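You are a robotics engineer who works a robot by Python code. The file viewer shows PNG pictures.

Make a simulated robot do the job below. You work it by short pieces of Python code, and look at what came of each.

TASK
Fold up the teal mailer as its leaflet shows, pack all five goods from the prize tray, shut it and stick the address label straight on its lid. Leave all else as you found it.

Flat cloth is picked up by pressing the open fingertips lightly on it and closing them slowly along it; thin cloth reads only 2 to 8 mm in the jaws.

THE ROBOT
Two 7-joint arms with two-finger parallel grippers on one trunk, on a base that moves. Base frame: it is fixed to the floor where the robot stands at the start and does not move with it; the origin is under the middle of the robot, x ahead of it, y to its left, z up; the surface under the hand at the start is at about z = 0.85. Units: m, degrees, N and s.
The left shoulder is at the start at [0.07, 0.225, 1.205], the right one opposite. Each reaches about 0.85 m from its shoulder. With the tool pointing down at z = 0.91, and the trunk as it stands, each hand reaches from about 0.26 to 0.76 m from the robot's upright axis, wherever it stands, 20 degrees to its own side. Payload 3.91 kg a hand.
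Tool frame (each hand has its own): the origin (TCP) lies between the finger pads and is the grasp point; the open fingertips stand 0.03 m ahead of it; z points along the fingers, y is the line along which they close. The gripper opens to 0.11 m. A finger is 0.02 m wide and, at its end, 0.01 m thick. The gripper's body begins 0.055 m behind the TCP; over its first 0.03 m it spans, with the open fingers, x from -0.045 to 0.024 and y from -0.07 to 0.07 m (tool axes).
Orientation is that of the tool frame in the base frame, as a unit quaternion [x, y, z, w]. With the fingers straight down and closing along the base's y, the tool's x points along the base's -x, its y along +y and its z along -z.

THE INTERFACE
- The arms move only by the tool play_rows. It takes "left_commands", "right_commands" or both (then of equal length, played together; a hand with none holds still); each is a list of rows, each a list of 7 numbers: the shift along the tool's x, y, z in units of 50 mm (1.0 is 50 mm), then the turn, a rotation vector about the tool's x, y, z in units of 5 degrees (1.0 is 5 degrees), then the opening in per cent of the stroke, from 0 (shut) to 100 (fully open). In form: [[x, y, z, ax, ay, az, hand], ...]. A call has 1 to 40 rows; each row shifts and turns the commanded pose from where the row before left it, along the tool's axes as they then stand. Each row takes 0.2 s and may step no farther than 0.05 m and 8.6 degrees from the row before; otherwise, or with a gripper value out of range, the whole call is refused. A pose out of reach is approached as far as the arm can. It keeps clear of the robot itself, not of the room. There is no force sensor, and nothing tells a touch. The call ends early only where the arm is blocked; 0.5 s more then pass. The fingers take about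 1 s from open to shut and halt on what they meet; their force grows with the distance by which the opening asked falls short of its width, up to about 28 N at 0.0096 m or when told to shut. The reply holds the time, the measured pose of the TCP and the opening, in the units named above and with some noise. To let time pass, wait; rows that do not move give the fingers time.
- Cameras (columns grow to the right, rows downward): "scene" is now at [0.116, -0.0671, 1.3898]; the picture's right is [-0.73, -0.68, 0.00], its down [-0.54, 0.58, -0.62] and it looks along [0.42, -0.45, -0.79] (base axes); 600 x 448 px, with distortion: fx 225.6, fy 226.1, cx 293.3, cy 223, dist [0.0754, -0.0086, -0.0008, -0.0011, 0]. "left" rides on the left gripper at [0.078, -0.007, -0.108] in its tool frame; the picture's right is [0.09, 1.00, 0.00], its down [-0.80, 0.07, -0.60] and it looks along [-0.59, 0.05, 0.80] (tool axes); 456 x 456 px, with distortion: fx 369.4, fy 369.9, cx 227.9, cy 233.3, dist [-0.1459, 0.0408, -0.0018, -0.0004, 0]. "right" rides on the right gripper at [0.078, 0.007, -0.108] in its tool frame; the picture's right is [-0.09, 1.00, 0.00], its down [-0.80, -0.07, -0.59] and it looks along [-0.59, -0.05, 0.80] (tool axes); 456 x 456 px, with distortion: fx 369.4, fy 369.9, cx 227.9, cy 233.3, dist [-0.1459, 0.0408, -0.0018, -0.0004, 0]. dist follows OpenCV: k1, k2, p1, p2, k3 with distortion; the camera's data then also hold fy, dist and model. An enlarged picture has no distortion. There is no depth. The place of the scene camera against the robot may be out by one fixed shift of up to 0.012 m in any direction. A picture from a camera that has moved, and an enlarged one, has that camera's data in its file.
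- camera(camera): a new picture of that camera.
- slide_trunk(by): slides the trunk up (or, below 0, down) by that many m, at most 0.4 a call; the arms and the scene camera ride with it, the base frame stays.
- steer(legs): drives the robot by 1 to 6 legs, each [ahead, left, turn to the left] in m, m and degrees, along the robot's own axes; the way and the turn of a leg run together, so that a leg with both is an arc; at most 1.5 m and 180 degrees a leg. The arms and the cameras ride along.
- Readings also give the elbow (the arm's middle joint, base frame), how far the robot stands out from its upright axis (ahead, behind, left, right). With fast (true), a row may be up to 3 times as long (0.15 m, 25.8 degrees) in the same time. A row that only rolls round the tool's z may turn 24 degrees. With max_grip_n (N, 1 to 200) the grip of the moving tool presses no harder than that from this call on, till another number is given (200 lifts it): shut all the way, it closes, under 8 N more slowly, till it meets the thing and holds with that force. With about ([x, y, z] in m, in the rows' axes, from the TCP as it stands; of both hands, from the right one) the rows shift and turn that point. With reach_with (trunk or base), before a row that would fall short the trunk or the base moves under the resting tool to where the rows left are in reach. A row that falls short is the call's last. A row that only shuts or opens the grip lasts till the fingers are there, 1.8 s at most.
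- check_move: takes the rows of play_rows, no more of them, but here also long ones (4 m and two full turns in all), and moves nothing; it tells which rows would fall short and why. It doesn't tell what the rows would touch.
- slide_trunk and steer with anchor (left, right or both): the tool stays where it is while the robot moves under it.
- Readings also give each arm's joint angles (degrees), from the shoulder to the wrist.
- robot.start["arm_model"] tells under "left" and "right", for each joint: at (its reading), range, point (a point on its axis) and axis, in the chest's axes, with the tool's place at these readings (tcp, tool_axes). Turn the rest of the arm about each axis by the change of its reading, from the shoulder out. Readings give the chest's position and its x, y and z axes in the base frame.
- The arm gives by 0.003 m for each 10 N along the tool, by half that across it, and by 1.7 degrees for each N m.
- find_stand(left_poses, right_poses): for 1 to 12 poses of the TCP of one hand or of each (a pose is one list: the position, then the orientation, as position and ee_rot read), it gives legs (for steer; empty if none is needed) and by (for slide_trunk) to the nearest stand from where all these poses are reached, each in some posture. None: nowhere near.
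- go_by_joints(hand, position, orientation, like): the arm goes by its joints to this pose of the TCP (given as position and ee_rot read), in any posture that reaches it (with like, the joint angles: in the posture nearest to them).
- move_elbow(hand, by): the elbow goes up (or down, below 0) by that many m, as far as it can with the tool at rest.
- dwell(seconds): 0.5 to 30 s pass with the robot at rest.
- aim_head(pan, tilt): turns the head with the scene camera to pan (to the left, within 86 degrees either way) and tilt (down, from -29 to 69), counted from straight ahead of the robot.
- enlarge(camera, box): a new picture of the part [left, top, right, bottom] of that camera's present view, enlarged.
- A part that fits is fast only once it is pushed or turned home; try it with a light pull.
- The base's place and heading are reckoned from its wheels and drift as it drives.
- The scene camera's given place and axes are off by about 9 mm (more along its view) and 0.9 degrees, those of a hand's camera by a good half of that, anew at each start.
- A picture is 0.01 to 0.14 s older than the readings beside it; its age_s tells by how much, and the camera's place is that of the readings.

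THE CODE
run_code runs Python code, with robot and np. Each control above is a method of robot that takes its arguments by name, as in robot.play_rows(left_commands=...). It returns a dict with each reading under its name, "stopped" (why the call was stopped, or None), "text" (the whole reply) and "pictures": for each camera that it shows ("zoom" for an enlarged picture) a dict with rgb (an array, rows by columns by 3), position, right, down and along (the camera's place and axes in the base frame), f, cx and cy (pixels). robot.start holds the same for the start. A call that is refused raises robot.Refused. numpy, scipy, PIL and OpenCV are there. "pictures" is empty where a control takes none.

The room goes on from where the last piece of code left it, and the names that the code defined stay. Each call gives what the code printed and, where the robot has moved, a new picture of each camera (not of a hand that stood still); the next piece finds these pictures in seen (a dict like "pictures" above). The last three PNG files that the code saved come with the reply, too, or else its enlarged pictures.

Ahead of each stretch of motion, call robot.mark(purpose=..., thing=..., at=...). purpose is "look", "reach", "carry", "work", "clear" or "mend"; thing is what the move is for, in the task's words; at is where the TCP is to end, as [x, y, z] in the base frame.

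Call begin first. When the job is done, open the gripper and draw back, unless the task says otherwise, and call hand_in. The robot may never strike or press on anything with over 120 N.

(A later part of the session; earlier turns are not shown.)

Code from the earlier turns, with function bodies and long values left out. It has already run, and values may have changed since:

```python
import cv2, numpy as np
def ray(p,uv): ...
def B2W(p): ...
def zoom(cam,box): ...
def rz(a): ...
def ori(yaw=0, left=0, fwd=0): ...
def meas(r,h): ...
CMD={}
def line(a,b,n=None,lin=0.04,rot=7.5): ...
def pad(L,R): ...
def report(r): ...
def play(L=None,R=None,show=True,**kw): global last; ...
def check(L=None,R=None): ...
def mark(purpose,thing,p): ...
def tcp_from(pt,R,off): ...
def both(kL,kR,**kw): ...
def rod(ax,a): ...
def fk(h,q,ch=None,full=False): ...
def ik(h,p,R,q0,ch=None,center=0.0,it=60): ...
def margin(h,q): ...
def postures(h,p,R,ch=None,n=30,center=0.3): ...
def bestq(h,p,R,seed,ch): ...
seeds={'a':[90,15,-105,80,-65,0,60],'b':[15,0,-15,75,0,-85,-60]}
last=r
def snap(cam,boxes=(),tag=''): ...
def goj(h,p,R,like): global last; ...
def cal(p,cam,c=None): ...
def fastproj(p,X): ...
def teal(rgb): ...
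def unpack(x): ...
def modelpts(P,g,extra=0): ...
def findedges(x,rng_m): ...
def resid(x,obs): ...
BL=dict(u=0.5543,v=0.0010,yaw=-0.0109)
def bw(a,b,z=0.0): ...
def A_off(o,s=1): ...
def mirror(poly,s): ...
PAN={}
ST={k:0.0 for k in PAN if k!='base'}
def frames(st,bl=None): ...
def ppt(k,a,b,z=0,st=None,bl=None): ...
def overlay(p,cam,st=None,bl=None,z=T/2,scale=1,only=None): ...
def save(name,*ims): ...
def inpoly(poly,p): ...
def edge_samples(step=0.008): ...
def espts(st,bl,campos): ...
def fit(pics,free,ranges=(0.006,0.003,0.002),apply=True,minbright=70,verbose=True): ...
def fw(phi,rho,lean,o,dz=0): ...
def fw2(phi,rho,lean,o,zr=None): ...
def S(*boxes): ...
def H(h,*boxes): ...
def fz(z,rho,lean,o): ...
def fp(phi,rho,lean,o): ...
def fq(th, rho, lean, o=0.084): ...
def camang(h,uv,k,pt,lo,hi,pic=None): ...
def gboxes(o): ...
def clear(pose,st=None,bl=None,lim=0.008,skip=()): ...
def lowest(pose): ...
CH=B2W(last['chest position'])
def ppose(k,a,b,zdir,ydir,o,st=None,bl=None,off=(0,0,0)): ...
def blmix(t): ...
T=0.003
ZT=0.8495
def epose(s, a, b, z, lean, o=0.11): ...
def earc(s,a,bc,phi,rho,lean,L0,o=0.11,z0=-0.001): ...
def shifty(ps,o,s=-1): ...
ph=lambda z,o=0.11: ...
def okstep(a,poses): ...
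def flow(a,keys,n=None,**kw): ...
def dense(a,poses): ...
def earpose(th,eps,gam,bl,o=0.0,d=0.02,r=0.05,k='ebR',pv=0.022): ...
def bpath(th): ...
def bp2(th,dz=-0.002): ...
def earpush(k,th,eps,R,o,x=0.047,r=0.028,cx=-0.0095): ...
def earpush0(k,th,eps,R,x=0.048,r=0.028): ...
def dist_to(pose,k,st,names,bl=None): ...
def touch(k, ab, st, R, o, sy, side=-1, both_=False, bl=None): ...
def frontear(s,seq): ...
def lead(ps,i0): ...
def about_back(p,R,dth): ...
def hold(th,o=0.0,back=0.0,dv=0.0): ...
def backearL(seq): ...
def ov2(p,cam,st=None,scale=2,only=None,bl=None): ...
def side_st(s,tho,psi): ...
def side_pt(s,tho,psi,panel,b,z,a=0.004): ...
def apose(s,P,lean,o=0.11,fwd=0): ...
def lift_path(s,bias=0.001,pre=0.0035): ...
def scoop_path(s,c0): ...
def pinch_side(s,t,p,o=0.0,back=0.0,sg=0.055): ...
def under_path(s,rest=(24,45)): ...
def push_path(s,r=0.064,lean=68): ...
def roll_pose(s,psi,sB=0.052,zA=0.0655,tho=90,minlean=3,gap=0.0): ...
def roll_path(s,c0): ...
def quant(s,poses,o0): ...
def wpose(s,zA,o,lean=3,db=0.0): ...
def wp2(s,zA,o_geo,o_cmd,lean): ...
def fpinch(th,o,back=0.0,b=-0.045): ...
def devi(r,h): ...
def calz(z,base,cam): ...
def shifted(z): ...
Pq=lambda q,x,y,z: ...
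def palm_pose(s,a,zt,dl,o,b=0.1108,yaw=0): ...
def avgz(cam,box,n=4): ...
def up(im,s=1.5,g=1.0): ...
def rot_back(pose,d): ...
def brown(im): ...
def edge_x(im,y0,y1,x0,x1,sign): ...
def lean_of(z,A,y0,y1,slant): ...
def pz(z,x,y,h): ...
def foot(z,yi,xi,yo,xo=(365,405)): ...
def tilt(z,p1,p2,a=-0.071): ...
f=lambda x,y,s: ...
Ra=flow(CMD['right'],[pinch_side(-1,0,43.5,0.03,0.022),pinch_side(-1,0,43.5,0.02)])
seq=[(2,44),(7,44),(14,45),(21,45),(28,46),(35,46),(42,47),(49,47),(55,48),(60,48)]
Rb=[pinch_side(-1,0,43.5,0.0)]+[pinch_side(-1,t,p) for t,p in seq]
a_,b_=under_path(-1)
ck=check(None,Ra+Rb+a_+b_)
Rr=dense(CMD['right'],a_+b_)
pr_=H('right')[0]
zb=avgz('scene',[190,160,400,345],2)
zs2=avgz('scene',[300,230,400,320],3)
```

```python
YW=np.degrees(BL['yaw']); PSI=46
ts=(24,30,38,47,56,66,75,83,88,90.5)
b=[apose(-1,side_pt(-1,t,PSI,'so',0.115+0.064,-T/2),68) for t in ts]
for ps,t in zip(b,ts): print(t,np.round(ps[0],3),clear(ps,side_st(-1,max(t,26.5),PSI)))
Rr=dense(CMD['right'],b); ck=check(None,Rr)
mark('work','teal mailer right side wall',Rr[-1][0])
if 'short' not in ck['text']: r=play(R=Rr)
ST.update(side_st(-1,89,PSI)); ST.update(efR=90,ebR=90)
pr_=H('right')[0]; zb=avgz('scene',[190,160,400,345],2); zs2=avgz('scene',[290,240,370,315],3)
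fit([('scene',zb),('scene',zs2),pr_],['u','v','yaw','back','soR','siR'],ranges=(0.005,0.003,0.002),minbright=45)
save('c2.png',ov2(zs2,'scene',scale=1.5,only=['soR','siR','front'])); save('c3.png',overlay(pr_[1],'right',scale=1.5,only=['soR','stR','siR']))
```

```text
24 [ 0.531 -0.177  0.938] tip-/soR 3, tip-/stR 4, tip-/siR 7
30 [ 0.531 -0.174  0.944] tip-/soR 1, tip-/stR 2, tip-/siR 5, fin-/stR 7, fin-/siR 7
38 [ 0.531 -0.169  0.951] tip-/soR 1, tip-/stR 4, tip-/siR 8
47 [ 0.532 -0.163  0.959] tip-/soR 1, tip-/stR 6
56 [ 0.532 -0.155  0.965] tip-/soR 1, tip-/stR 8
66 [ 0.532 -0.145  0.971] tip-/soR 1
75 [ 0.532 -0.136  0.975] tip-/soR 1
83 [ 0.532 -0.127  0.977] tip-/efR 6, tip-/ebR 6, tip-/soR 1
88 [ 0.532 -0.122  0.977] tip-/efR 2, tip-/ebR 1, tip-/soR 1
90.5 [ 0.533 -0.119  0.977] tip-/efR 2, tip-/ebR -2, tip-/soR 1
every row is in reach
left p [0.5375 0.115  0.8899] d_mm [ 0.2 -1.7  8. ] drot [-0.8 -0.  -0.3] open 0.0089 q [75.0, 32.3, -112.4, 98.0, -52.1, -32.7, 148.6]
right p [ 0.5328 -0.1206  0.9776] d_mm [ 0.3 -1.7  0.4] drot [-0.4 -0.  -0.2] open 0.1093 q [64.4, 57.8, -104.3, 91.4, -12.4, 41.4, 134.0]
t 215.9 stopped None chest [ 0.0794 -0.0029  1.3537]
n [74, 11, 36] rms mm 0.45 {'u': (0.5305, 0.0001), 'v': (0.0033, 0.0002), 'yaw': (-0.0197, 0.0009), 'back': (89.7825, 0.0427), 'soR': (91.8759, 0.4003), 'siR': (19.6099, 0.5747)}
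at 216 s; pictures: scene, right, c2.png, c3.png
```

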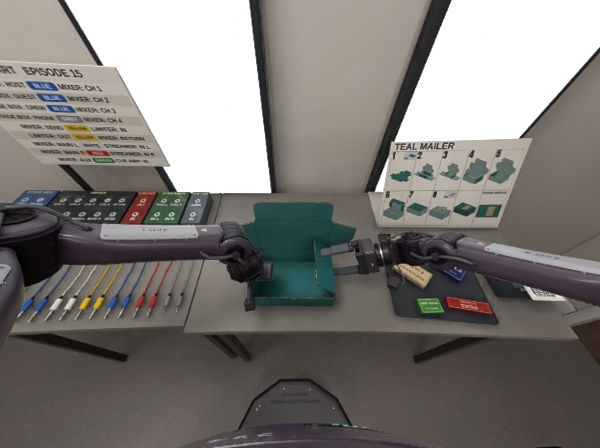

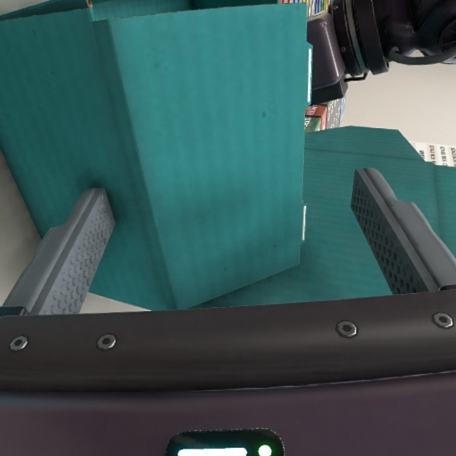

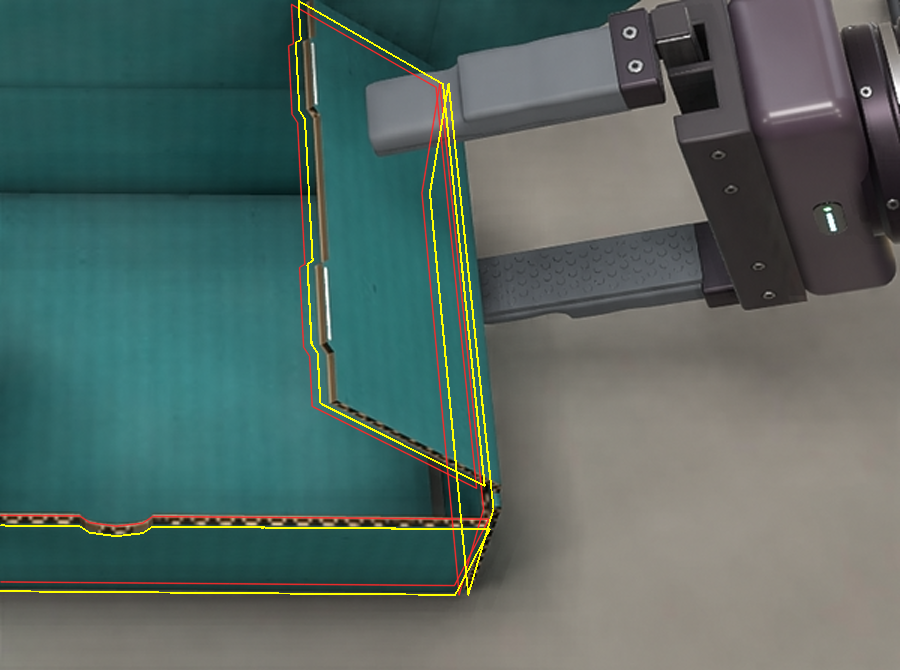

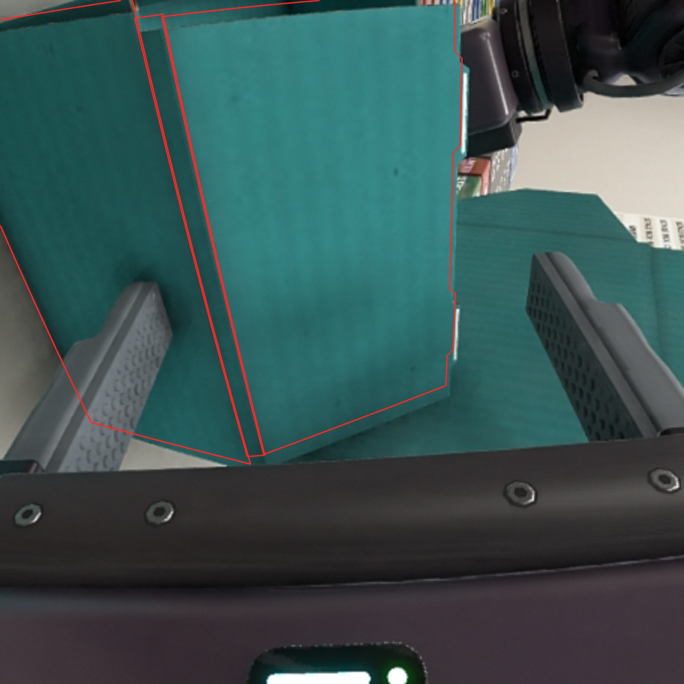

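```python
ST.update(side_st(-1,90,44)); PSI=44
fit([('scene',zb),('scene',zs2),pr_],['u','v','yaw','siR'],ranges=(0.004,0.002),minbright=45)
print(ST['stR']+ST['siR']); YW=np.degrees(BL['yaw'])
s=-1
pm,Rm,om=meas(last,'right'); tipA=pm+Rm@np.array([0,-om/2,0.03]); print('outer tip b,z',(rz(-YW)@(tipA-bw(0,0,0))))
a,b,psis=roll_path(-1,CMD['right'])
for ps in a: print(np.round(ps[0],3),round(ps[2],4),clear(ps,lim=0.005))
for ps,p in zip(b,psis):
    tA=ps[0]+ps[1]@np.array([0,s*ps[2]/2,0.03]); tB=ps[0]+ps[1]@np.array([0,-s*ps[2]/2,0.03])
    print(p,np.round(ps[0],3),round(ps[2],4),round(np.degrees(np.arccos(-ps[1][2,2]))),'zA %.4f zB %.4f'%(tA[2]-ZT,tB[2]-ZT),clear(ps,side_st(-1,90,p),lim=0.003))
```

```text
n [77, 12, 33] rms mm 0.47 {'u': (0.5305, 0.0001), 'v': (0.0036, 0.0002), 'yaw': (-0.0206, 0.0009), 'siR': (22.042, 0.5726)}
44.041956369717454
outer tip b,z [ 0.005  -0.1172  0.0661]
[ 0.532 -0.122  0.97 ] 0.095 tip-/efR 4, tip-/ebR 3, tip-/soR 1
[ 0.532 -0.123  0.964] 0.08 tip-/efR 4, tip-/ebR 3, tip-/soR 1
[ 0.532 -0.123  0.961] 0.0721 tip-/efR 4, tip-/ebR 3, tip-/soR 1
50 [ 0.532 -0.115  0.961] 0.0695 52 zA 0.0655 zB 0.1200 tip+/siR 0, tip-/ebR 3, tip-/soR 1
59 [ 0.532 -0.11   0.96 ] 0.068 45 zA 0.0655 zB 0.1132 tip+/siR 1, tip-/ebR 3, tip-/soR 1
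68 [ 0.532 -0.105  0.959] 0.0664 37 zA 0.0655 zB 0.1058 tip+/siR 1, tip-/ebR 3, tip-/soR 1
77 [ 0.532 -0.1    0.957] 0.0645 30 zA 0.0655 zB 0.0977 tip+/siR 1, tip-/ebR 3, tip-/soR 1
86 [ 0.532 -0.096  0.955] 0.0624 22 zA 0.0655 zB 0.0894 tip+/siR 1, tip-/ebR 3, tip-/soR 1
95 [ 0.533 -0.092  0.952] 0.0602 15 zA 0.0655 zB 0.0809 tip+/siR 1, tip-/ebR 3, tip-/soR 1
104 [ 0.533 -0.088  0.948] 0.0579 7 zA 0.0655 zB 0.0724 tip+/siR 1, tip-/ebR 3, tip-/soR 1, tip-/stR 2
113 [ 0.533 -0.087  0.942] 0.0554 3 zA 0.0612 zB 0.0642 tip+/siR 1, tip-/ebR 3, tip-/soR 0, tip-/stR 1
122 [ 0.533 -0.089  0.934] 0.0521 3 zA 0.0536 zB 0.0564 tip+/siR 1, tip-/ebR 3, tip-/soR 0, tip-/stR 1, fin-/soR 1, fin-/stR 1
131 [ 0.533 -0.091  0.927] 0.0477 3 zA 0.0467 zB 0.0492 tip+/siR 1, tip-/ebR 3, tip-/soR 0, fin-/soR 1, fin-/stR 2
140 [ 0.532 -0.093  0.921] 0.0422 3 zA 0.0406 zB 0.0429 tip+/siR 1, tip-/ebR 3, tip-/soR 0, fin-/soR 2, fin-/stR 2
148 [ 0.532 -0.096  0.916] 0.0366 3 zA 0.0361 zB 0.0380 tip+/siR 1, tip-/efR 3, tip-/ebR 3, tip-/soR 0, fin-/soR 1, fin-/stR 2
156 [ 0.532 -0.099  0.913] 0.0304 3 zA 0.0324 zB 0.0340 tip+/siR 1, tip-/efR 3, tip-/ebR 3, tip-/soR 0, fin-/soR 2, fin-/stR 2
163 [ 0.532 -0.102  0.91 ] 0.0246 3 zA 0.0299 zB 0.0312 tip+/siR 1, tip-/efR 3, tip-/ebR 3, tip-/soR 0, fin-/soR 1, fin-/stR 3
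at 216 s; pictures: none, as the robot has not moved
```

```python
inw=rz(YW)@np.array([0,0.0015,0])
def rp(psi,sB=0.052,lead=0.0): 
    p=roll_pose(s,psi,sB=sB); return [p[0]+inw-np.array([0,0,lead]),p[1],p[2]]
A=[[p[0]+inw*0.6,p[1],p[2]] for p in a]
B=[rp(p) for p in (50,59,68,77,86,95,104)]+[rp(113,0.053,0.001),rp(122,0.055,0.002),rp(131,0.057,0.003)]
Rr=quant(s,dense(CMD['right'],A+B),0.11)
os_=[x[2] for x in Rr]; os_=os_[1:]+[os_[-1]]
Rr=[[x[0],x[1],o] for x,o in zip(Rr,os_)]
print([round(x[2],4) for x in Rr]); ck=check(None,Rr)
mark('work','teal mailer right side (roll over the ears)',Rr[-1][0])
if 'short' not in ck['text']: r=play(R=Rr)
ST.update(side_st(-1,90,131))
pr_=H('right')[0]; zs2=avgz('scene',[300,265,360,312],3)
save('c2.png',up(zs2['rgb'],1.5,1.4)); save('c3.png',overlay(pr_[1],'right',scale=1.5,only=['soR','stR','siR']))
```

```text
[np.float64(0.08), np.float64(0.0721), np.float64(0.0721), np.float64(0.0689), np.float64(0.0689), np.float64(0.0657), np.float64(0.0657), np.float64(0.0624), np.float64(0.0592), np.float64(0.0592), np.float64(0.056), np.float64(0.056), np.float64(0.0515), np.float64(0.0515)]
every row is in reach
left p [0.5376 0.1153 0.8899] d_mm [ 0.2 -1.4  8. ] drot [-0.8 -0.  -0.3] open 0.0089 q [74.9, 32.1, -112.5, 97.6, -51.8, -32.7, 148.4]
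right p [ 0.5329 -0.0883  0.9233] d_mm [ 0.3 -1.   2.3] drot [-0.7 -0.2  0.2] open 0.0529 q [85.1, 23.5, -115.8, 90.4, -60.1, -4.0, 158.0]
t 219.1 stopped None chest [ 0.0787 -0.0034  1.3556]
at 219 s; pictures: scene, right, c2.png, c3.png
```

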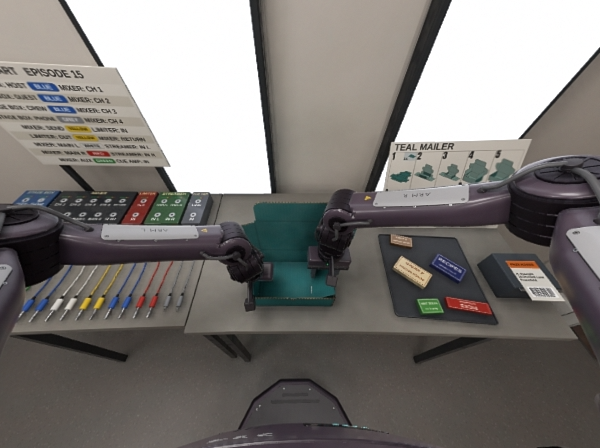

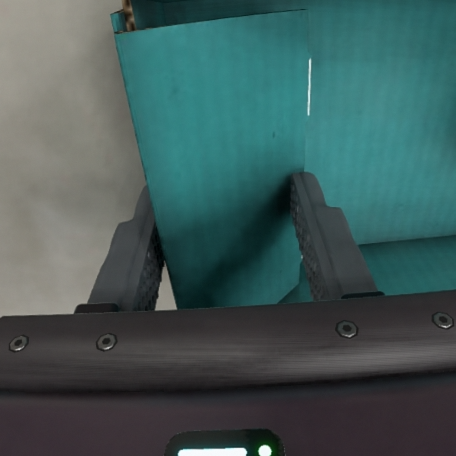

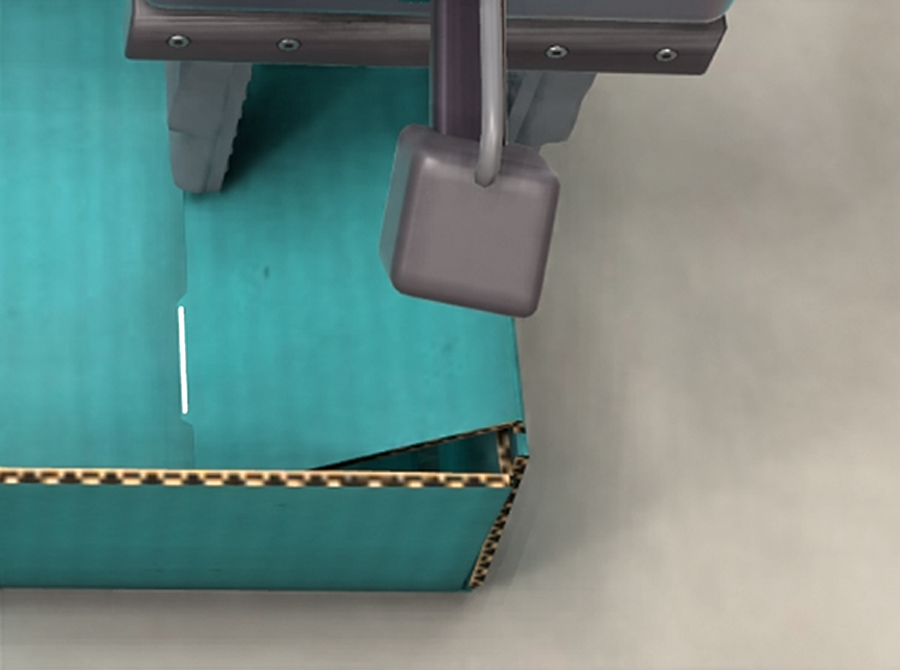

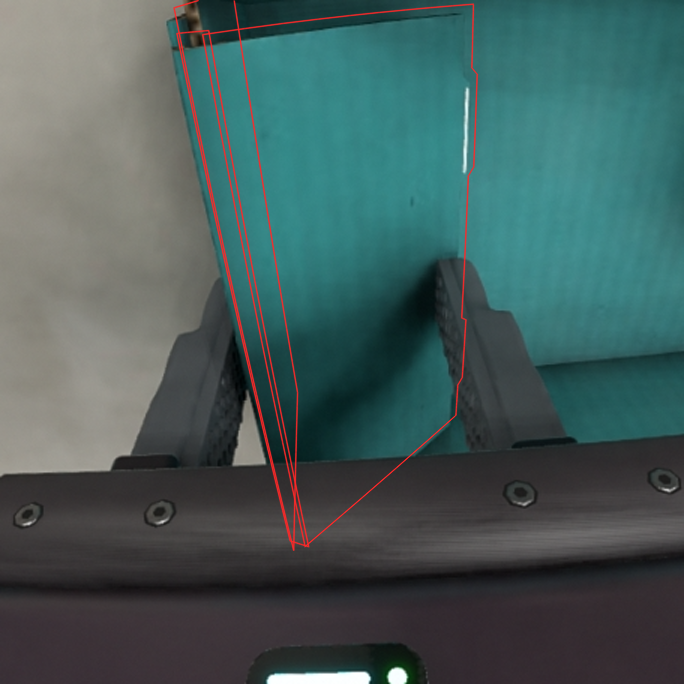

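```python
za=avgz('right',[95,0,175,80],2); zs3=avgz('scene',[324,286,344,301],6)
save('c2.png',up(za['rgb'],1.5,1.4),up(zs3['rgb'],1.5,1.5))
```

```text
at 219 s; pictures: c2.png
```

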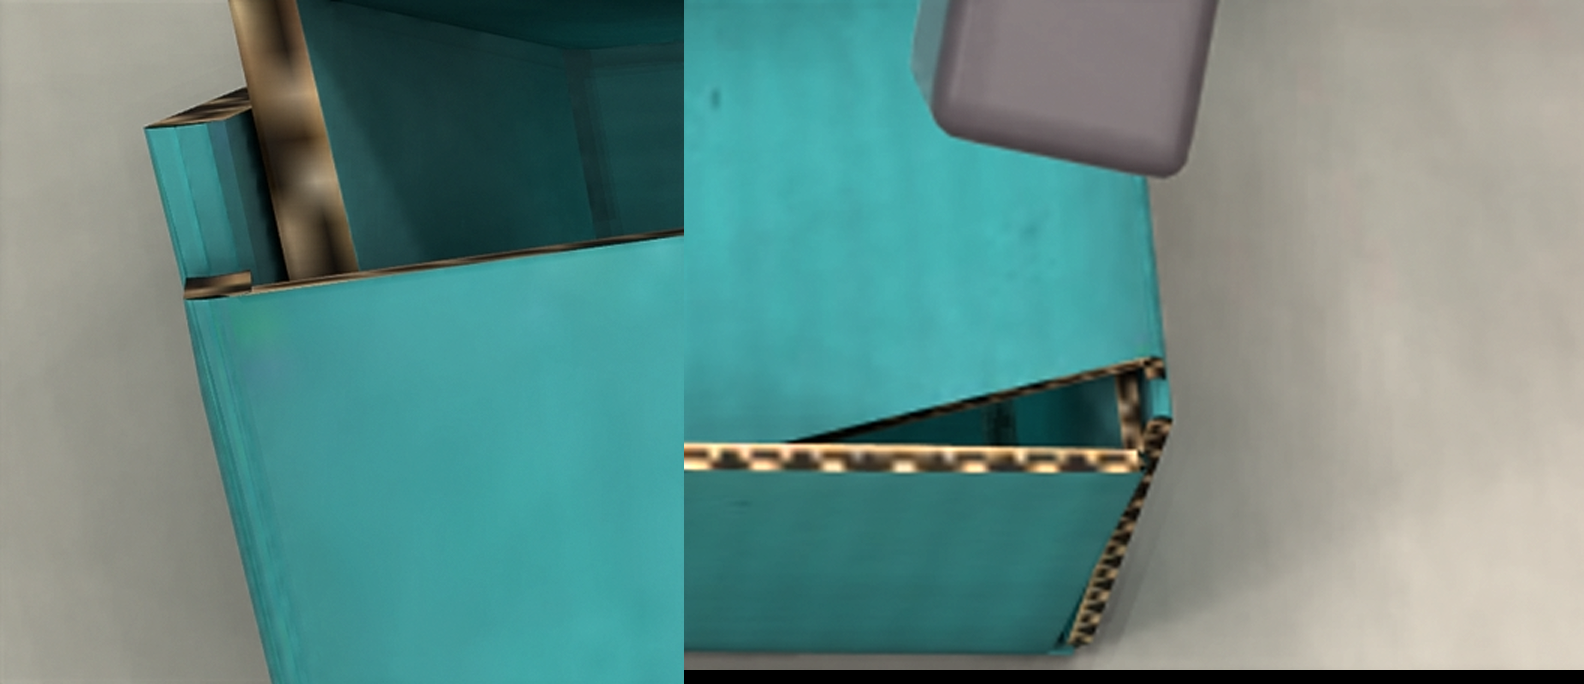

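```python
def wp3(zA,og,oc,lean,db=-0.001):
    p=wpose(-1,zA,og,lean,db); p[2]=oc; return p
Rr=[wp3(0.040,0.046,0.043,3),wp3(0.039,0.039,0.036,3),wp3(0.037,0.033,0.031,3),wp3(0.031,0.029,0.026,2.5),wp3(0.025,0.025,0.021,2),wp3(0.019,0.021,0.016,1.5),wp3(0.014,0.017,0.0115,1),wp3(0.010,0.013,0.008,0.5),wp3(0.007,0.0105,0.0045,0),wp3(0.006,0.0098,0.0045,0)]
mark('work','teal mailer right side (roll over the ears)',Rr[-1][0])
r=play(R=Rr)
pr_=H('right')[0]; zs3=avgz('scene',[324,286,344,301],6); za=avgz('right',[170,0,290,120],2)
save('c2.png',up(za['rgb'],1.5,1.5),up(zs3['rgb'],1.5,1.5))
```

```text
left p [0.5376 0.1153 0.8899] d_mm [ 0.2 -1.4  8. ] drot [-0.8 -0.  -0.3] open 0.0089 q [74.8, 32.0, -112.5, 97.4, -51.8, -32.5, 148.2]
right p [ 0.5332 -0.1092  0.8934] d_mm [ 1.  -2.1  7.9] drot [-0.3  0.2  0.1] open 0.0092 q [82.1, 22.9, -117.7, 86.2, -59.2, -5.5, 154.9]
t 221.6 stopped None chest [ 0.0765 -0.0031  1.3557]
at 222 s; pictures: scene, right, c2.png
```

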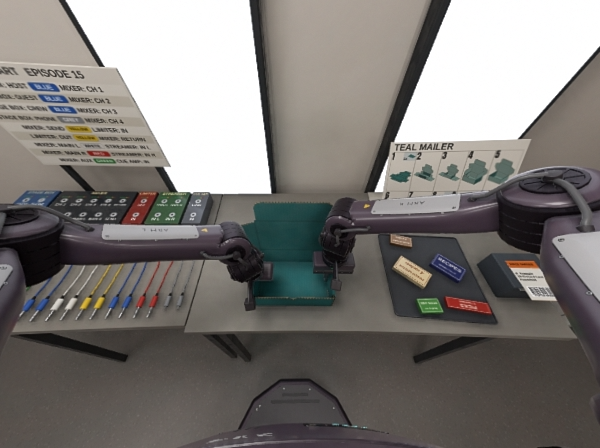

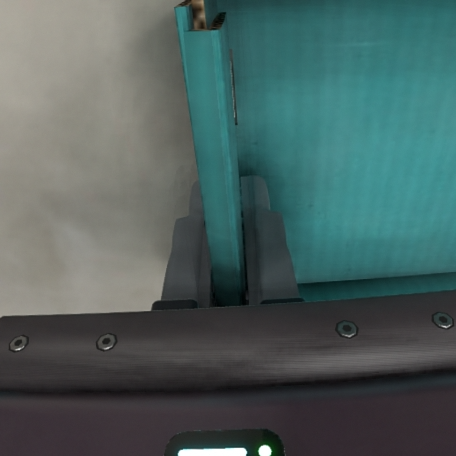

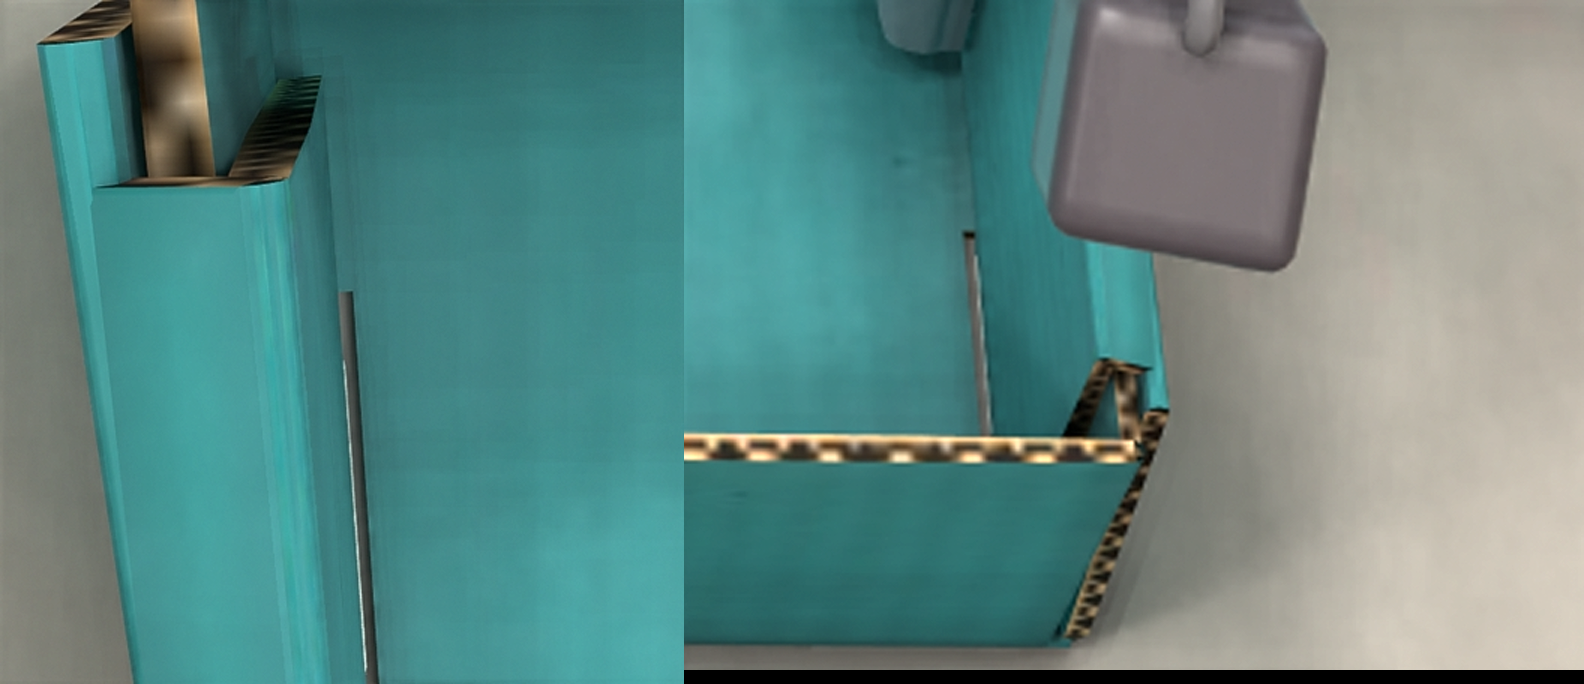

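```python
c=CMD['right']
e=[c[0]+np.array([0,-0.0005,-0.0135]),c[1],0.0]
mark('work','teal mailer right side (lock the tabs)',e[0])
Rr=line([c[0],c[1],0.0],e,n=5)+[e]
r=play(R=Rr,max_grip_n=14)
zs3=avgz('scene',[324,286,344,301],6); za=avgz('right',[170,0,290,120],2)
save('c2.png',up(za['rgb'],1.5,1.5),up(zs3['rgb'],1.5,1.5))
```

```text
left p [0.5377 0.1154 0.8899] d_mm [ 0.3 -1.3  8. ] drot [-0.8 -0.  -0.3] open 0.0089 q [75.3, 32.3, -112.2, 97.9, -52.6, -32.3, 148.7]
right p [ 0.5323 -0.1084  0.8838] d_mm [ 0.1 -0.8 11.8] drot [-0.1 -0.   0.1] open 0.0091 q [79.6, 23.6, -115.1, 85.0, -60.1, -7.2, 153.0]
t 222.9 stopped None chest [ 0.0767 -0.0021  1.3515]
at 223 s; pictures: scene, right, c2.png
```

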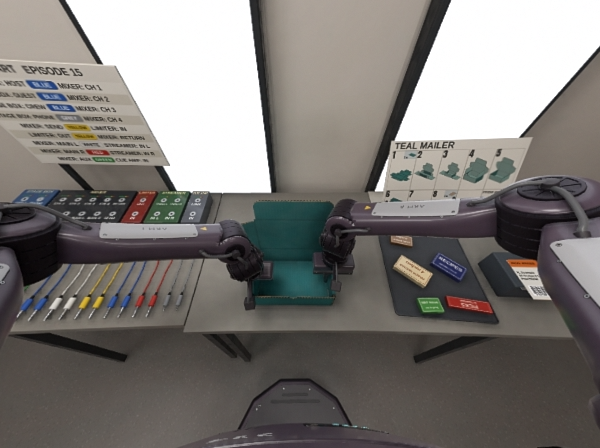

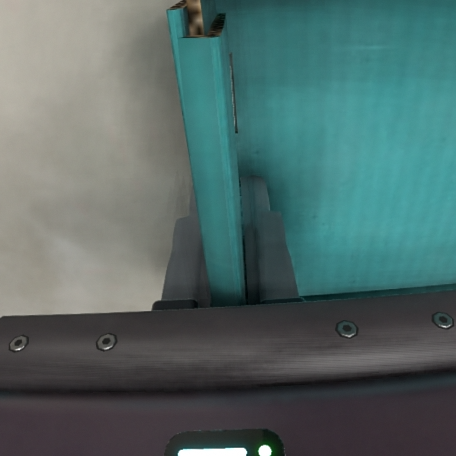

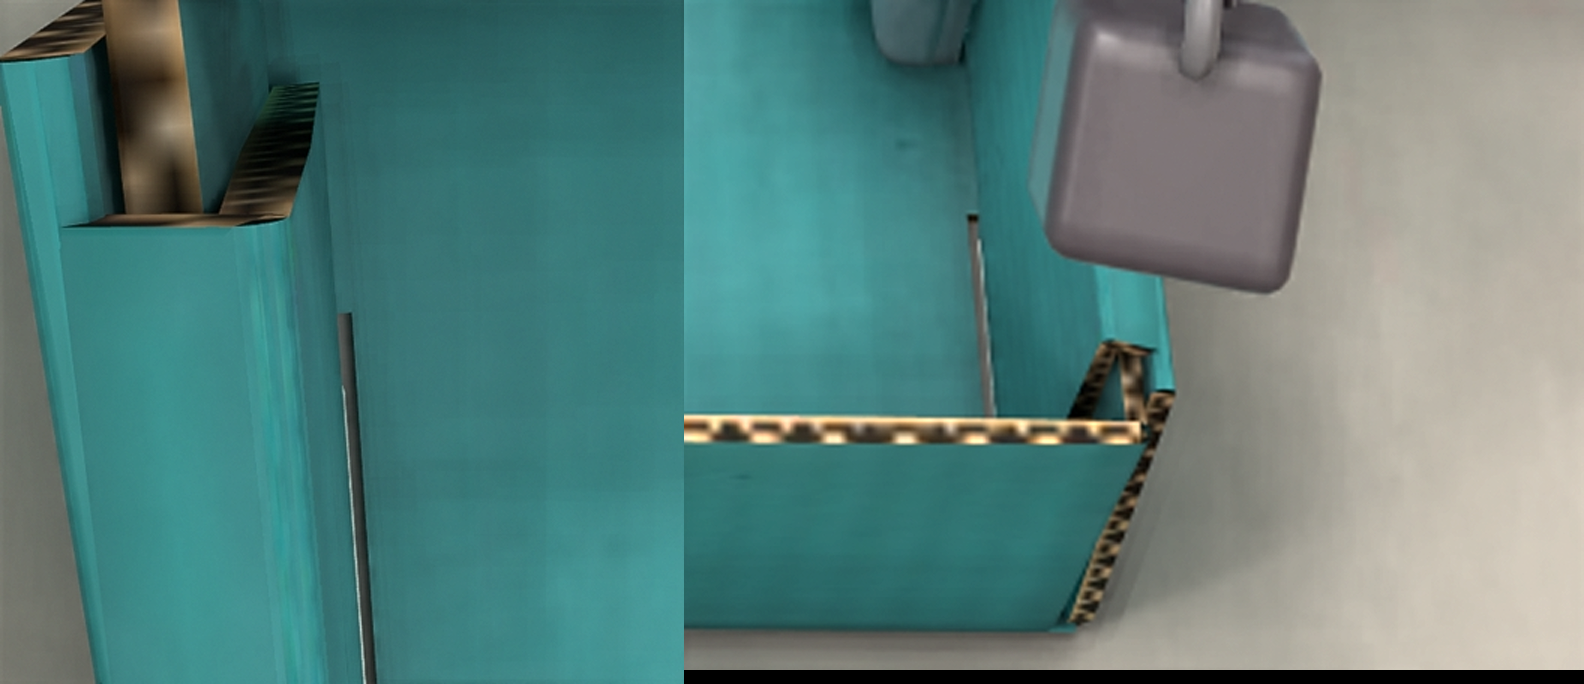

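```python
zb=avgz('scene',[190,160,400,345],2)
ST.update(soR=90,stR=70,siR=110)
fit([('scene',zb)],['u','v','yaw','back'],ranges=(0.004,0.002),minbright=45)
pm,Rm,om=meas(last,'right'); bR=-(rz(-np.degrees(BL['yaw']))@(pm-bw(0,0,0)))[1]; print('hand b',bR)
c=CMD['right']
k0=[np.array([pm[0],pm[1],pm[2]+0.001]),c[1],0.015]
k1=palm_pose(-1,0.012,0.016,13,0.015,b=bR); k2=palm_pose(-1,0.02,0.021,25,0.015,b=bR)
pa=[k0]+flow(k0,[k1,k2],n=5)
sq=[k2[0],k2[1],0.0]; e=[sq[0]+np.array([0,0,-0.022]),sq[1],0.0]
pb=[sq]+line(sq,e,n=6)+[e]
ck=check(None,pa+pb)
if 'short' not in ck['text']:
    mark('mend','teal mailer right side (lock the tabs)',e[0])
    r=play(R=pa,show=False); zr0=zoom('right',[136,95,236,195])
    r=play(R=pb,max_grip_n=11)
    zr1=zoom('right',[136,125,236,225])
    save('c2.png',zr0['rgb'],zr1['rgb'])
```

```text
n [57] rms mm 0.34 {'u': (0.5305, 0.0001), 'v': (0.0044, 0.0003), 'yaw': (-0.0224, 0.0018), 'back': (89.7757, 0.047)}
hand b 0.11268991845475093
every row is in reach
left p [0.5382 0.1149 0.8891] d_mm [ 0.9 -1.8  7.2] drot [-0.9 -0.   0. ] open 0.0089 q [74.8, 31.7, -112.3, 96.9, -52.1, -32.3, 148.6]
right p [ 0.5357 -0.1091  0.8898] d_mm [ 0.4 -0.7 14.1] drot [-0.   0.5  0.3] open 0.0095 q [74.2, 31.5, -114.3, 100.0, -47.8, -40.9, 151.5]
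t 227.2 stopped None chest [ 0.075  -0.0025  1.3551]
at 227 s; pictures: scene, right, c2.png
```

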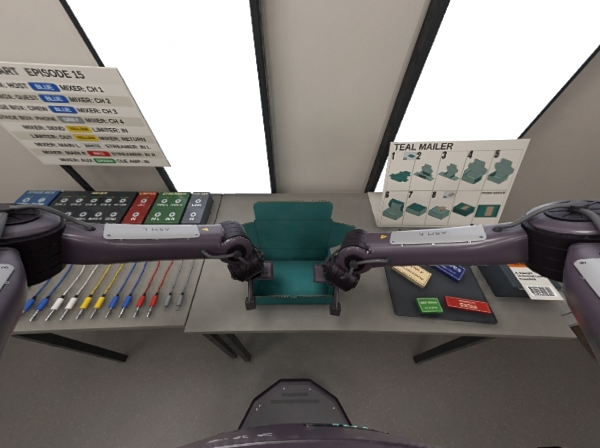

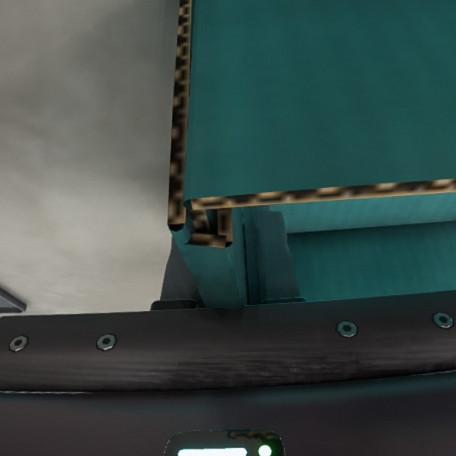

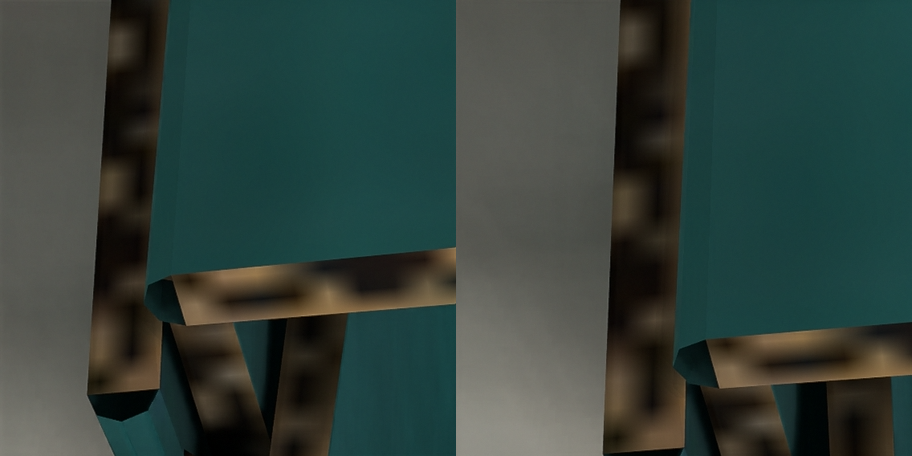

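```python
zr1=zoom('right',[156,175,256,275])
save('c2.png',up(zr1['rgb'],1.5,1.4))
```

```text
at 227 s; pictures: c2.png
```

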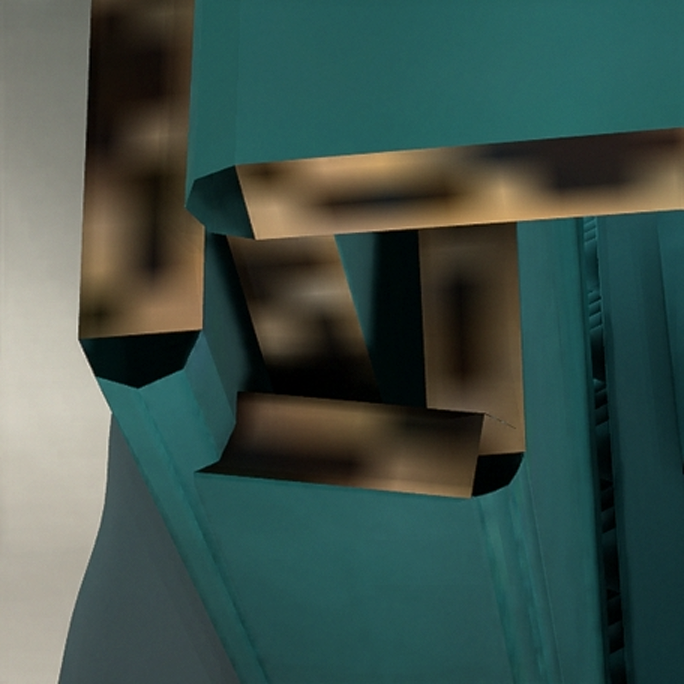

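```python
def tiltR(z,p1,p2,a=-0.071):
    q=cal(z,'right'); o=B2W(q['position']); out=[]
    for p in (p1,p2):
        d=B2W(q['position']+ray(q,p)[0])-o; out.append(o+d*(bw(a,-0.11,0)[0]-o[0])/d[0])
    e=out[0]-out[1]; return round(np.degrees(np.arctan2(e[2],e[1])),1),round(np.linalg.norm(e),4)
print(tiltR(zr1,(471/1.5,497/1.5),(196/1.5,472/1.5)))
c=CMD['right']
e1=[c[0]+np.array([0,0,-0.004]),c[1],0.0]
tip=e1[0]+e1[1]@np.array([0,0,0.03]); print('cmd tip',tip-bw(0,0,0))
R2=rz(np.degrees(BL['yaw']))@ori(0,fwd=-19)
e2=[tcp_from(tip+np.array([0,0,-0.001]),R2,[0,0,0.03]),R2,0.0]
mark('work','teal mailer right side (lock the tabs)',e2[0])
r=play(R=line(c,e1,n=2)+[e1]+line(e1,e2,n=3)+[e2])
zr2=zoom('right',[156,130,256,230])
save('c2.png',up(zr2['rgb'],1.5,1.4))
```

```text
(np.float64(10.4), np.float64(0.0051))
cmd tip [ 0.0175 -0.1131 -0.005 ]
left p [0.5382 0.115  0.8891] d_mm [ 0.8 -1.7  7.2] drot [-0.7  0.   0.2] open 0.0089 q [74.8, 31.6, -112.3, 96.6, -52.2, -32.2, 148.6]
right p [ 0.5345 -0.1094  0.8859] d_mm [-3.7 -0.9 14. ] drot [-0.3 -0.3  0.6] open 0.0095 q [73.7, 30.5, -112.1, 96.9, -52.0, -34.7, 151.4]
t 228.6 stopped None chest [ 0.074  -0.0027  1.3541]
at 229 s; pictures: scene, right, c2.png
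```

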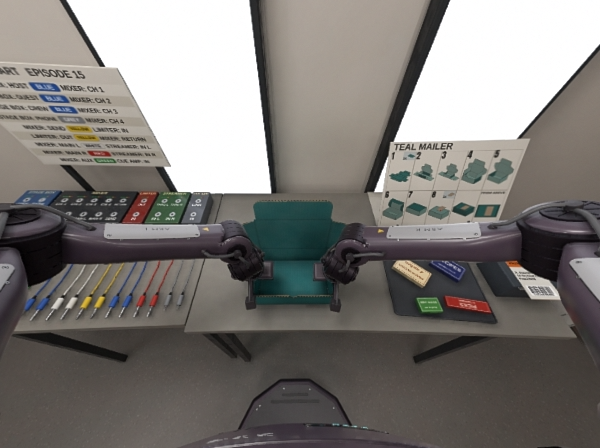

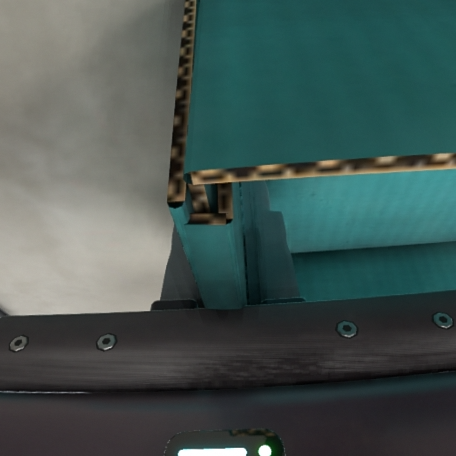

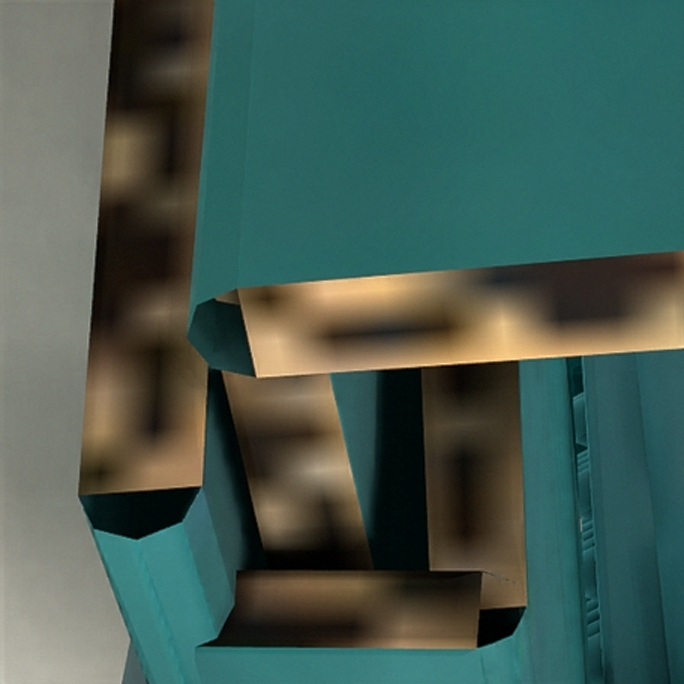

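```python
print(tiltR(zr2,(476/1.5,648/1.5),(198/1.5,646/1.5)))
c=CMD['right']
pm,Rm,_=meas(last,'right')
e0=[np.array([pm[0]+0.001,pm[1],pm[2]-0.002]),c[1],0.0]
e=[np.array([pm[0]+0.001,pm[1],pm[2]+0.002]),c[1],0.026]
mark('clear','teal mailer right side (check the lock)',e[0])
r=play(R=line(c,e0,n=2)+[e,e])
zr3=zoom('right',[140,130,280,270])
save('c2.png',up(zr3['rgb'],1.5,1.4))
zb=avgz('scene',[190,160,400,345],2); save('c3.png',up(zb['rgb']))
```

```text
(np.float64(5.6), np.float64(0.005))
left p [0.5386 0.115  0.8891] d_mm [ 1.2 -1.7  7.2] drot [-0.7 -0.1  0.3] open 0.0089 q [75.2, 32.0, -112.0, 98.1, -53.1, -32.9, 149.8]
right p [ 0.5352 -0.1086  0.8882] d_mm [-0.3  0.9  0.3] drot [-0.4 -0.1 -0.1] open 0.0261 q [75.1, 30.8, -112.6, 98.5, -53.1, -34.6, 153.7]
t 230.6 stopped None chest [ 0.079  -0.0015  1.3509]
at 231 s; pictures: scene, right, c2.png, c3.png
```

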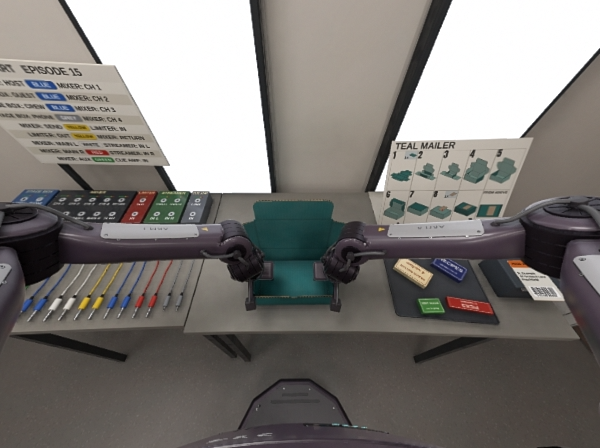

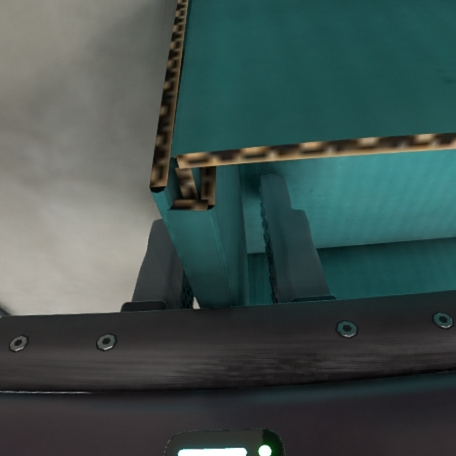

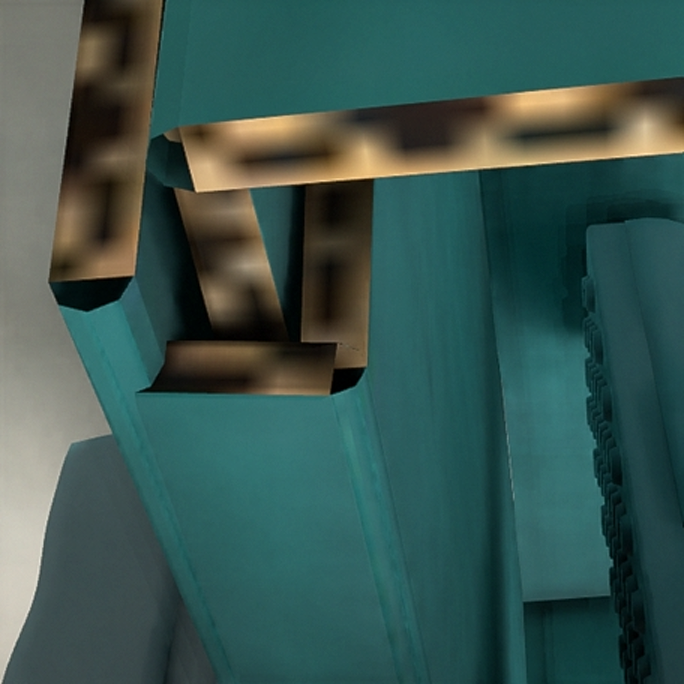

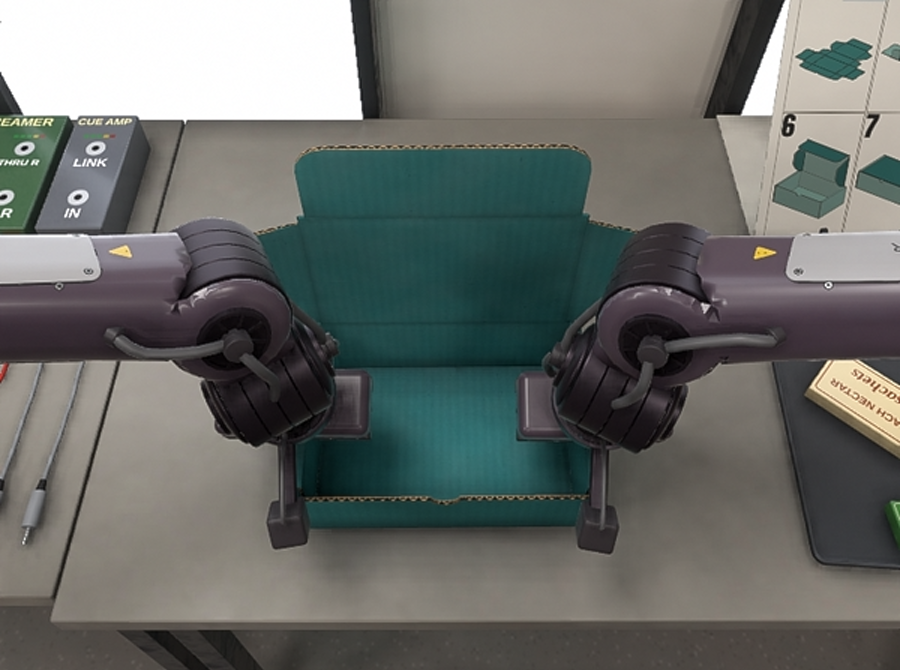

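```python
ST.update(stR=85,siR=95,soR=90,efR=90,ebR=90)
for k in ('back','lid','tuck','dL','dR','front'): print(k,PAN[k])
print(seeds)
print([ (j['range']) for j in robot.start['arm_model']['right']['joints']] if 'joints' in robot.start['arm_model']['right'] else robot.start['arm_model']['right'])
```

```text
back {'par': 'base', 'h': ((0.0735, 0), (0, -1)), 'poly': [(0.0735, -0.1122), (0.0735, 0.1122), (0.1505, 0.1122), (0.1505, -0.1122)]}
lid {'par': 'back', 'h': ((0.1505, 0), (0, -1)), 'poly': [(0.1505, -0.1042), (0.1505, 0.1042), (0.2935, 0.1042), (0.2935, -0.1042)]}
tuck {'par': 'lid', 'h': ((0.2935, 0), (0, -1)), 'poly': [(0.2935, -0.0993), (0.2935, 0.0993), (0.343, 0.0993), (0.359, 0.093), (0.3657, 0.077), (0.3657, -0.077), (0.359, -0.093), (0.343, -0.0993)]}
dL {'par': 'lid', 'h': ((0, 0.1042), (1, 0)), 'poly': [(0.1525, 0.1042), (0.155, 0.116), (0.162, 0.13), (0.172, 0.142), (0.19, 0.158), (0.213, 0.1725), (0.2645, 0.1725), (0.2885, 0.1042)]}
dR {'par': 'lid', 'h': ((0, -0.1042), (-1, 0)), 'poly': [(0.1525, -0.1042), (0.155, -0.116), (0.162, -0.13), (0.172, -0.142), (0.19, -0.158), (0.213, -0.1725), (0.2645, -0.1725), (0.2885, -0.1042)]}
front {'par': 'base', 'h': ((-0.0735, 0), (0, 1)), 'poly': [(-0.0735, -0.1122), (-0.0735, 0.1122), (-0.1517, 0.1122), (-0.1517, 0.011), (-0.1445, 0.008), (-0.141, 0), (-0.1445, -0.008), (-0.1517, -0.011), (-0.1517, -0.1122)]}
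{'a': [90, 15, -105, 80, -65, 0, 60], 'b': [15, 0, -15, 75, 0, -85, -60]}
{'at': [0.49, 133.84, -11.93, 110.0, -62.34, 37.05, 114.46], 'range': [[-66.0, 170.0], [-23.0, 147.0], [-147.0, 147.0], [2.0, 144.0], [-84.0, 84.0], [-115.0, 115.0], [-172.0, 172.0]], 'point': [[0.0663, -0.1545, 0.0005], [0.0663, -0.2245, 0.0005], [0.0656, -0.2893, 0.0629], [0.0835, -0.4436, 0.2056], [0.3533, -0.4262, 0.1133], [0.3722, -0.4674, 0.0536], [0.3725, -0.4674, -0.0014]], 'axis': [[0.0, -1.0, 0.0005], [-0.9999, 0.0, -0.0117], [-0.0081, -0.7209, 0.693], [0.1984, 0.6781, 0.7077], [0.3276, -0.7264, 0.6041], [0.9103, 0.4139, 0.0041], [0.0046, -0.0002, -1.0]], 'slides': [False, False, False, False, False, False, False], 'tcp': [0.3731, -0.4674, -0.1364], 'tool_axes': [[-1.0, 0.0001, -0.0046], [0.0001, 1.0, -0.0002], [0.0046, -0.0002, -1.0]]}
at 231 s; pictures: none, as the robot has not moved
```

```python
def lid_st(E=None,d=None,tuck=None,st=None):
    s_=dict(st or ST)
    if E is not None: s_['lid']=180-s_['back']-E
    if d is not None: s_['dL']=s_['dR']=d
    if tuck is not None: s_['tuck']=tuck
    return s_
def flap_pose(s,st,o,back=0.0,w=0.036,l=0.100,lean=15):
    n='dL' if s>0 else 'dR'; Rp,t=frames(st)[n]; la=np.radians(lean)
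    z=Rp@np.array([-np.cos(la),-s*np.sin(la),0]); x=Rp@np.array([-np.sin(la),s*np.cos(la),0]); R=np.array([x,np.cross(z,x),z]).T
    tip=Rp@np.array([0.1505+l,s*(0.1042+w),0])+t
    return [tip-z*(0.03+back),R,o]
stA={**ST,'back':84.5}
CHn=B2W(last['chest position']); print('CH',CH,CHn)
for h,s_ in (('left',1),('right',-1)):
    q=np.array(last[h+'_joint angles'],float)
    for E,d in [(95,0),(95,45),(95,92),(70,92),(50,92),(40,92),(33,92)]:
        st_=lid_st(E,d,st=stA); p=flap_pose(s_,st_,0.003)
        q,m=bestq(h,p[0],p[1],q,CHn)
        print(h,E,d,np.round(p[0],3),np.round(q),'m %.0f'%m,clear(p,st_,skip=[('tip','dL'),('fin','dL'),('tip','dR'),('fin','dR')],lim=0.012))
```

```text
CH [ 0.0785 -0.0011  1.343 ] [ 0.079  -0.0015  1.3509]
left 95 0 [0.626 0.15  1.056] [  98.   32. -111.   77.  -68.   25.   46.] m 16 
left 95 45 [0.595 0.138 1.059] [  96.   40. -104.   96.  -67.    5.  101.] m 17 
left 95 92 [0.581 0.106 1.06 ] [  97.   30. -105.   98.  -75.   -5.  159.] m 9 motor/tuck 12
left 70 92 [0.528 0.107 1.034] [ 72.  40. -89. 121. -79. -52. 166.] m 5 motor/tuck 12
left 50 92 [0.497 0.108 0.998] [  89.   35. -140.  127.    5.  -79.  125.] m 7 motor/tuck 12
left 40 92 [0.487 0.108 0.977] [  84.   27. -140.  122.    9.  -90.  125.] m -25 motor/tuck 12
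left 33 92 [0.482 0.108 0.961] [  80.   21. -140.  117.   11.  -96.  125.] m -42 tip+/soL 12, tip+/stL 11, tip+/siL 11, motor/tuck 12
right 95 0 [ 0.619 -0.146  1.056] [  97.   33. -110.   79.  -67.   23.   51.] m 17 
right 95 45 [ 0.589 -0.132  1.059] [  95.   39. -104.   97.  -67.    4.  105.] m 17 
right 95 92 [ 0.577 -0.099  1.06 ] [  97.   28. -104.   98.  -75.   -5.  163.] m 9 motor/tuck 12
right 70 92 [ 0.524 -0.098  1.034] [ 68.  41. -87. 121. -75. -54. 163.] m -12 motor/tuck 12
right 50 92 [ 0.493 -0.097  0.998] [  81.   37. -129.  126.   -6.  -84.  130.] m 18 motor/tuck 12
right 40 92 [ 0.482 -0.097  0.977] [  76.   29. -129.  121.   -4.  -94.  130.] m -25 motor/tuck 12
right 33 92 [ 0.477 -0.097  0.961] [  73.   24. -129.  117.   -3.  -99.  130.] m -42 tip-/soR 12, tip-/stR 11, tip-/siR 11, motor/tuck 12
at 231 s; pictures: none, as the robot has not moved
```

```python
for du,dz in ((0,0),(0,-0.1),(0,-0.2),(-0.08,0),(-0.08,-0.1),(-0.08,-0.2),(-0.15,-0.1)):
    ch=CHn+np.array([du,0,dz]); out=[]
    for h,s_ in (('right',-1),):
        q=np.array(last[h+'_joint angles'],float)
        for E,d in [(95,0),(95,45),(95,92),(80,92),(70,92),(60,92),(50,92),(40,92),(33,92)]:
            st_=lid_st(E,d,st=stA); p=flap_pose(s_,st_,0.003)
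            q,m=bestq(h,p[0],p[1],q,ch); out.append(round(m))
        print(du,dz,out,np.round(q))
```

```text
0 0 [17, 17, 9, 1, -5, 16, 17, -25, -42] [  74.   24. -130.  117.   -3.  -99.  129.]
0 -0.1 [14, 14, 6, -24, -31, -30, 5, 8, 11] [  84.   30. -128.  132.  -33. -104.  157.]
0 -0.2 [12, 11, 6, -31, -45, -51, -63, -35, -35] [ 46.  40. -67. 138. -78. -98. 152.]
-0.08 0 [15, 17, 9, 9, 7, 29, 31, 30, 35] [ -8.  18. -48. 104.  49. -19.  10.]
-0.08 -0.1 [14, 14, 8, 8, 1, -5, 17, 18, 7] [  97.   26. -140.  123.   -8.  -89.  144.]
-0.08 -0.2 [6, 12, 6, 7, -16, -24, -24, 9, 10] [  84.   47. -106.  134.  -24.  -88.  127.]
-0.15 -0.1 [-21, 13, 6, 9, 9, 7, 30, 32, 28] [ 17.  28. -61. 109.  56. -44.  16.]
at 231 s; pictures: none, as the robot has not moved
```

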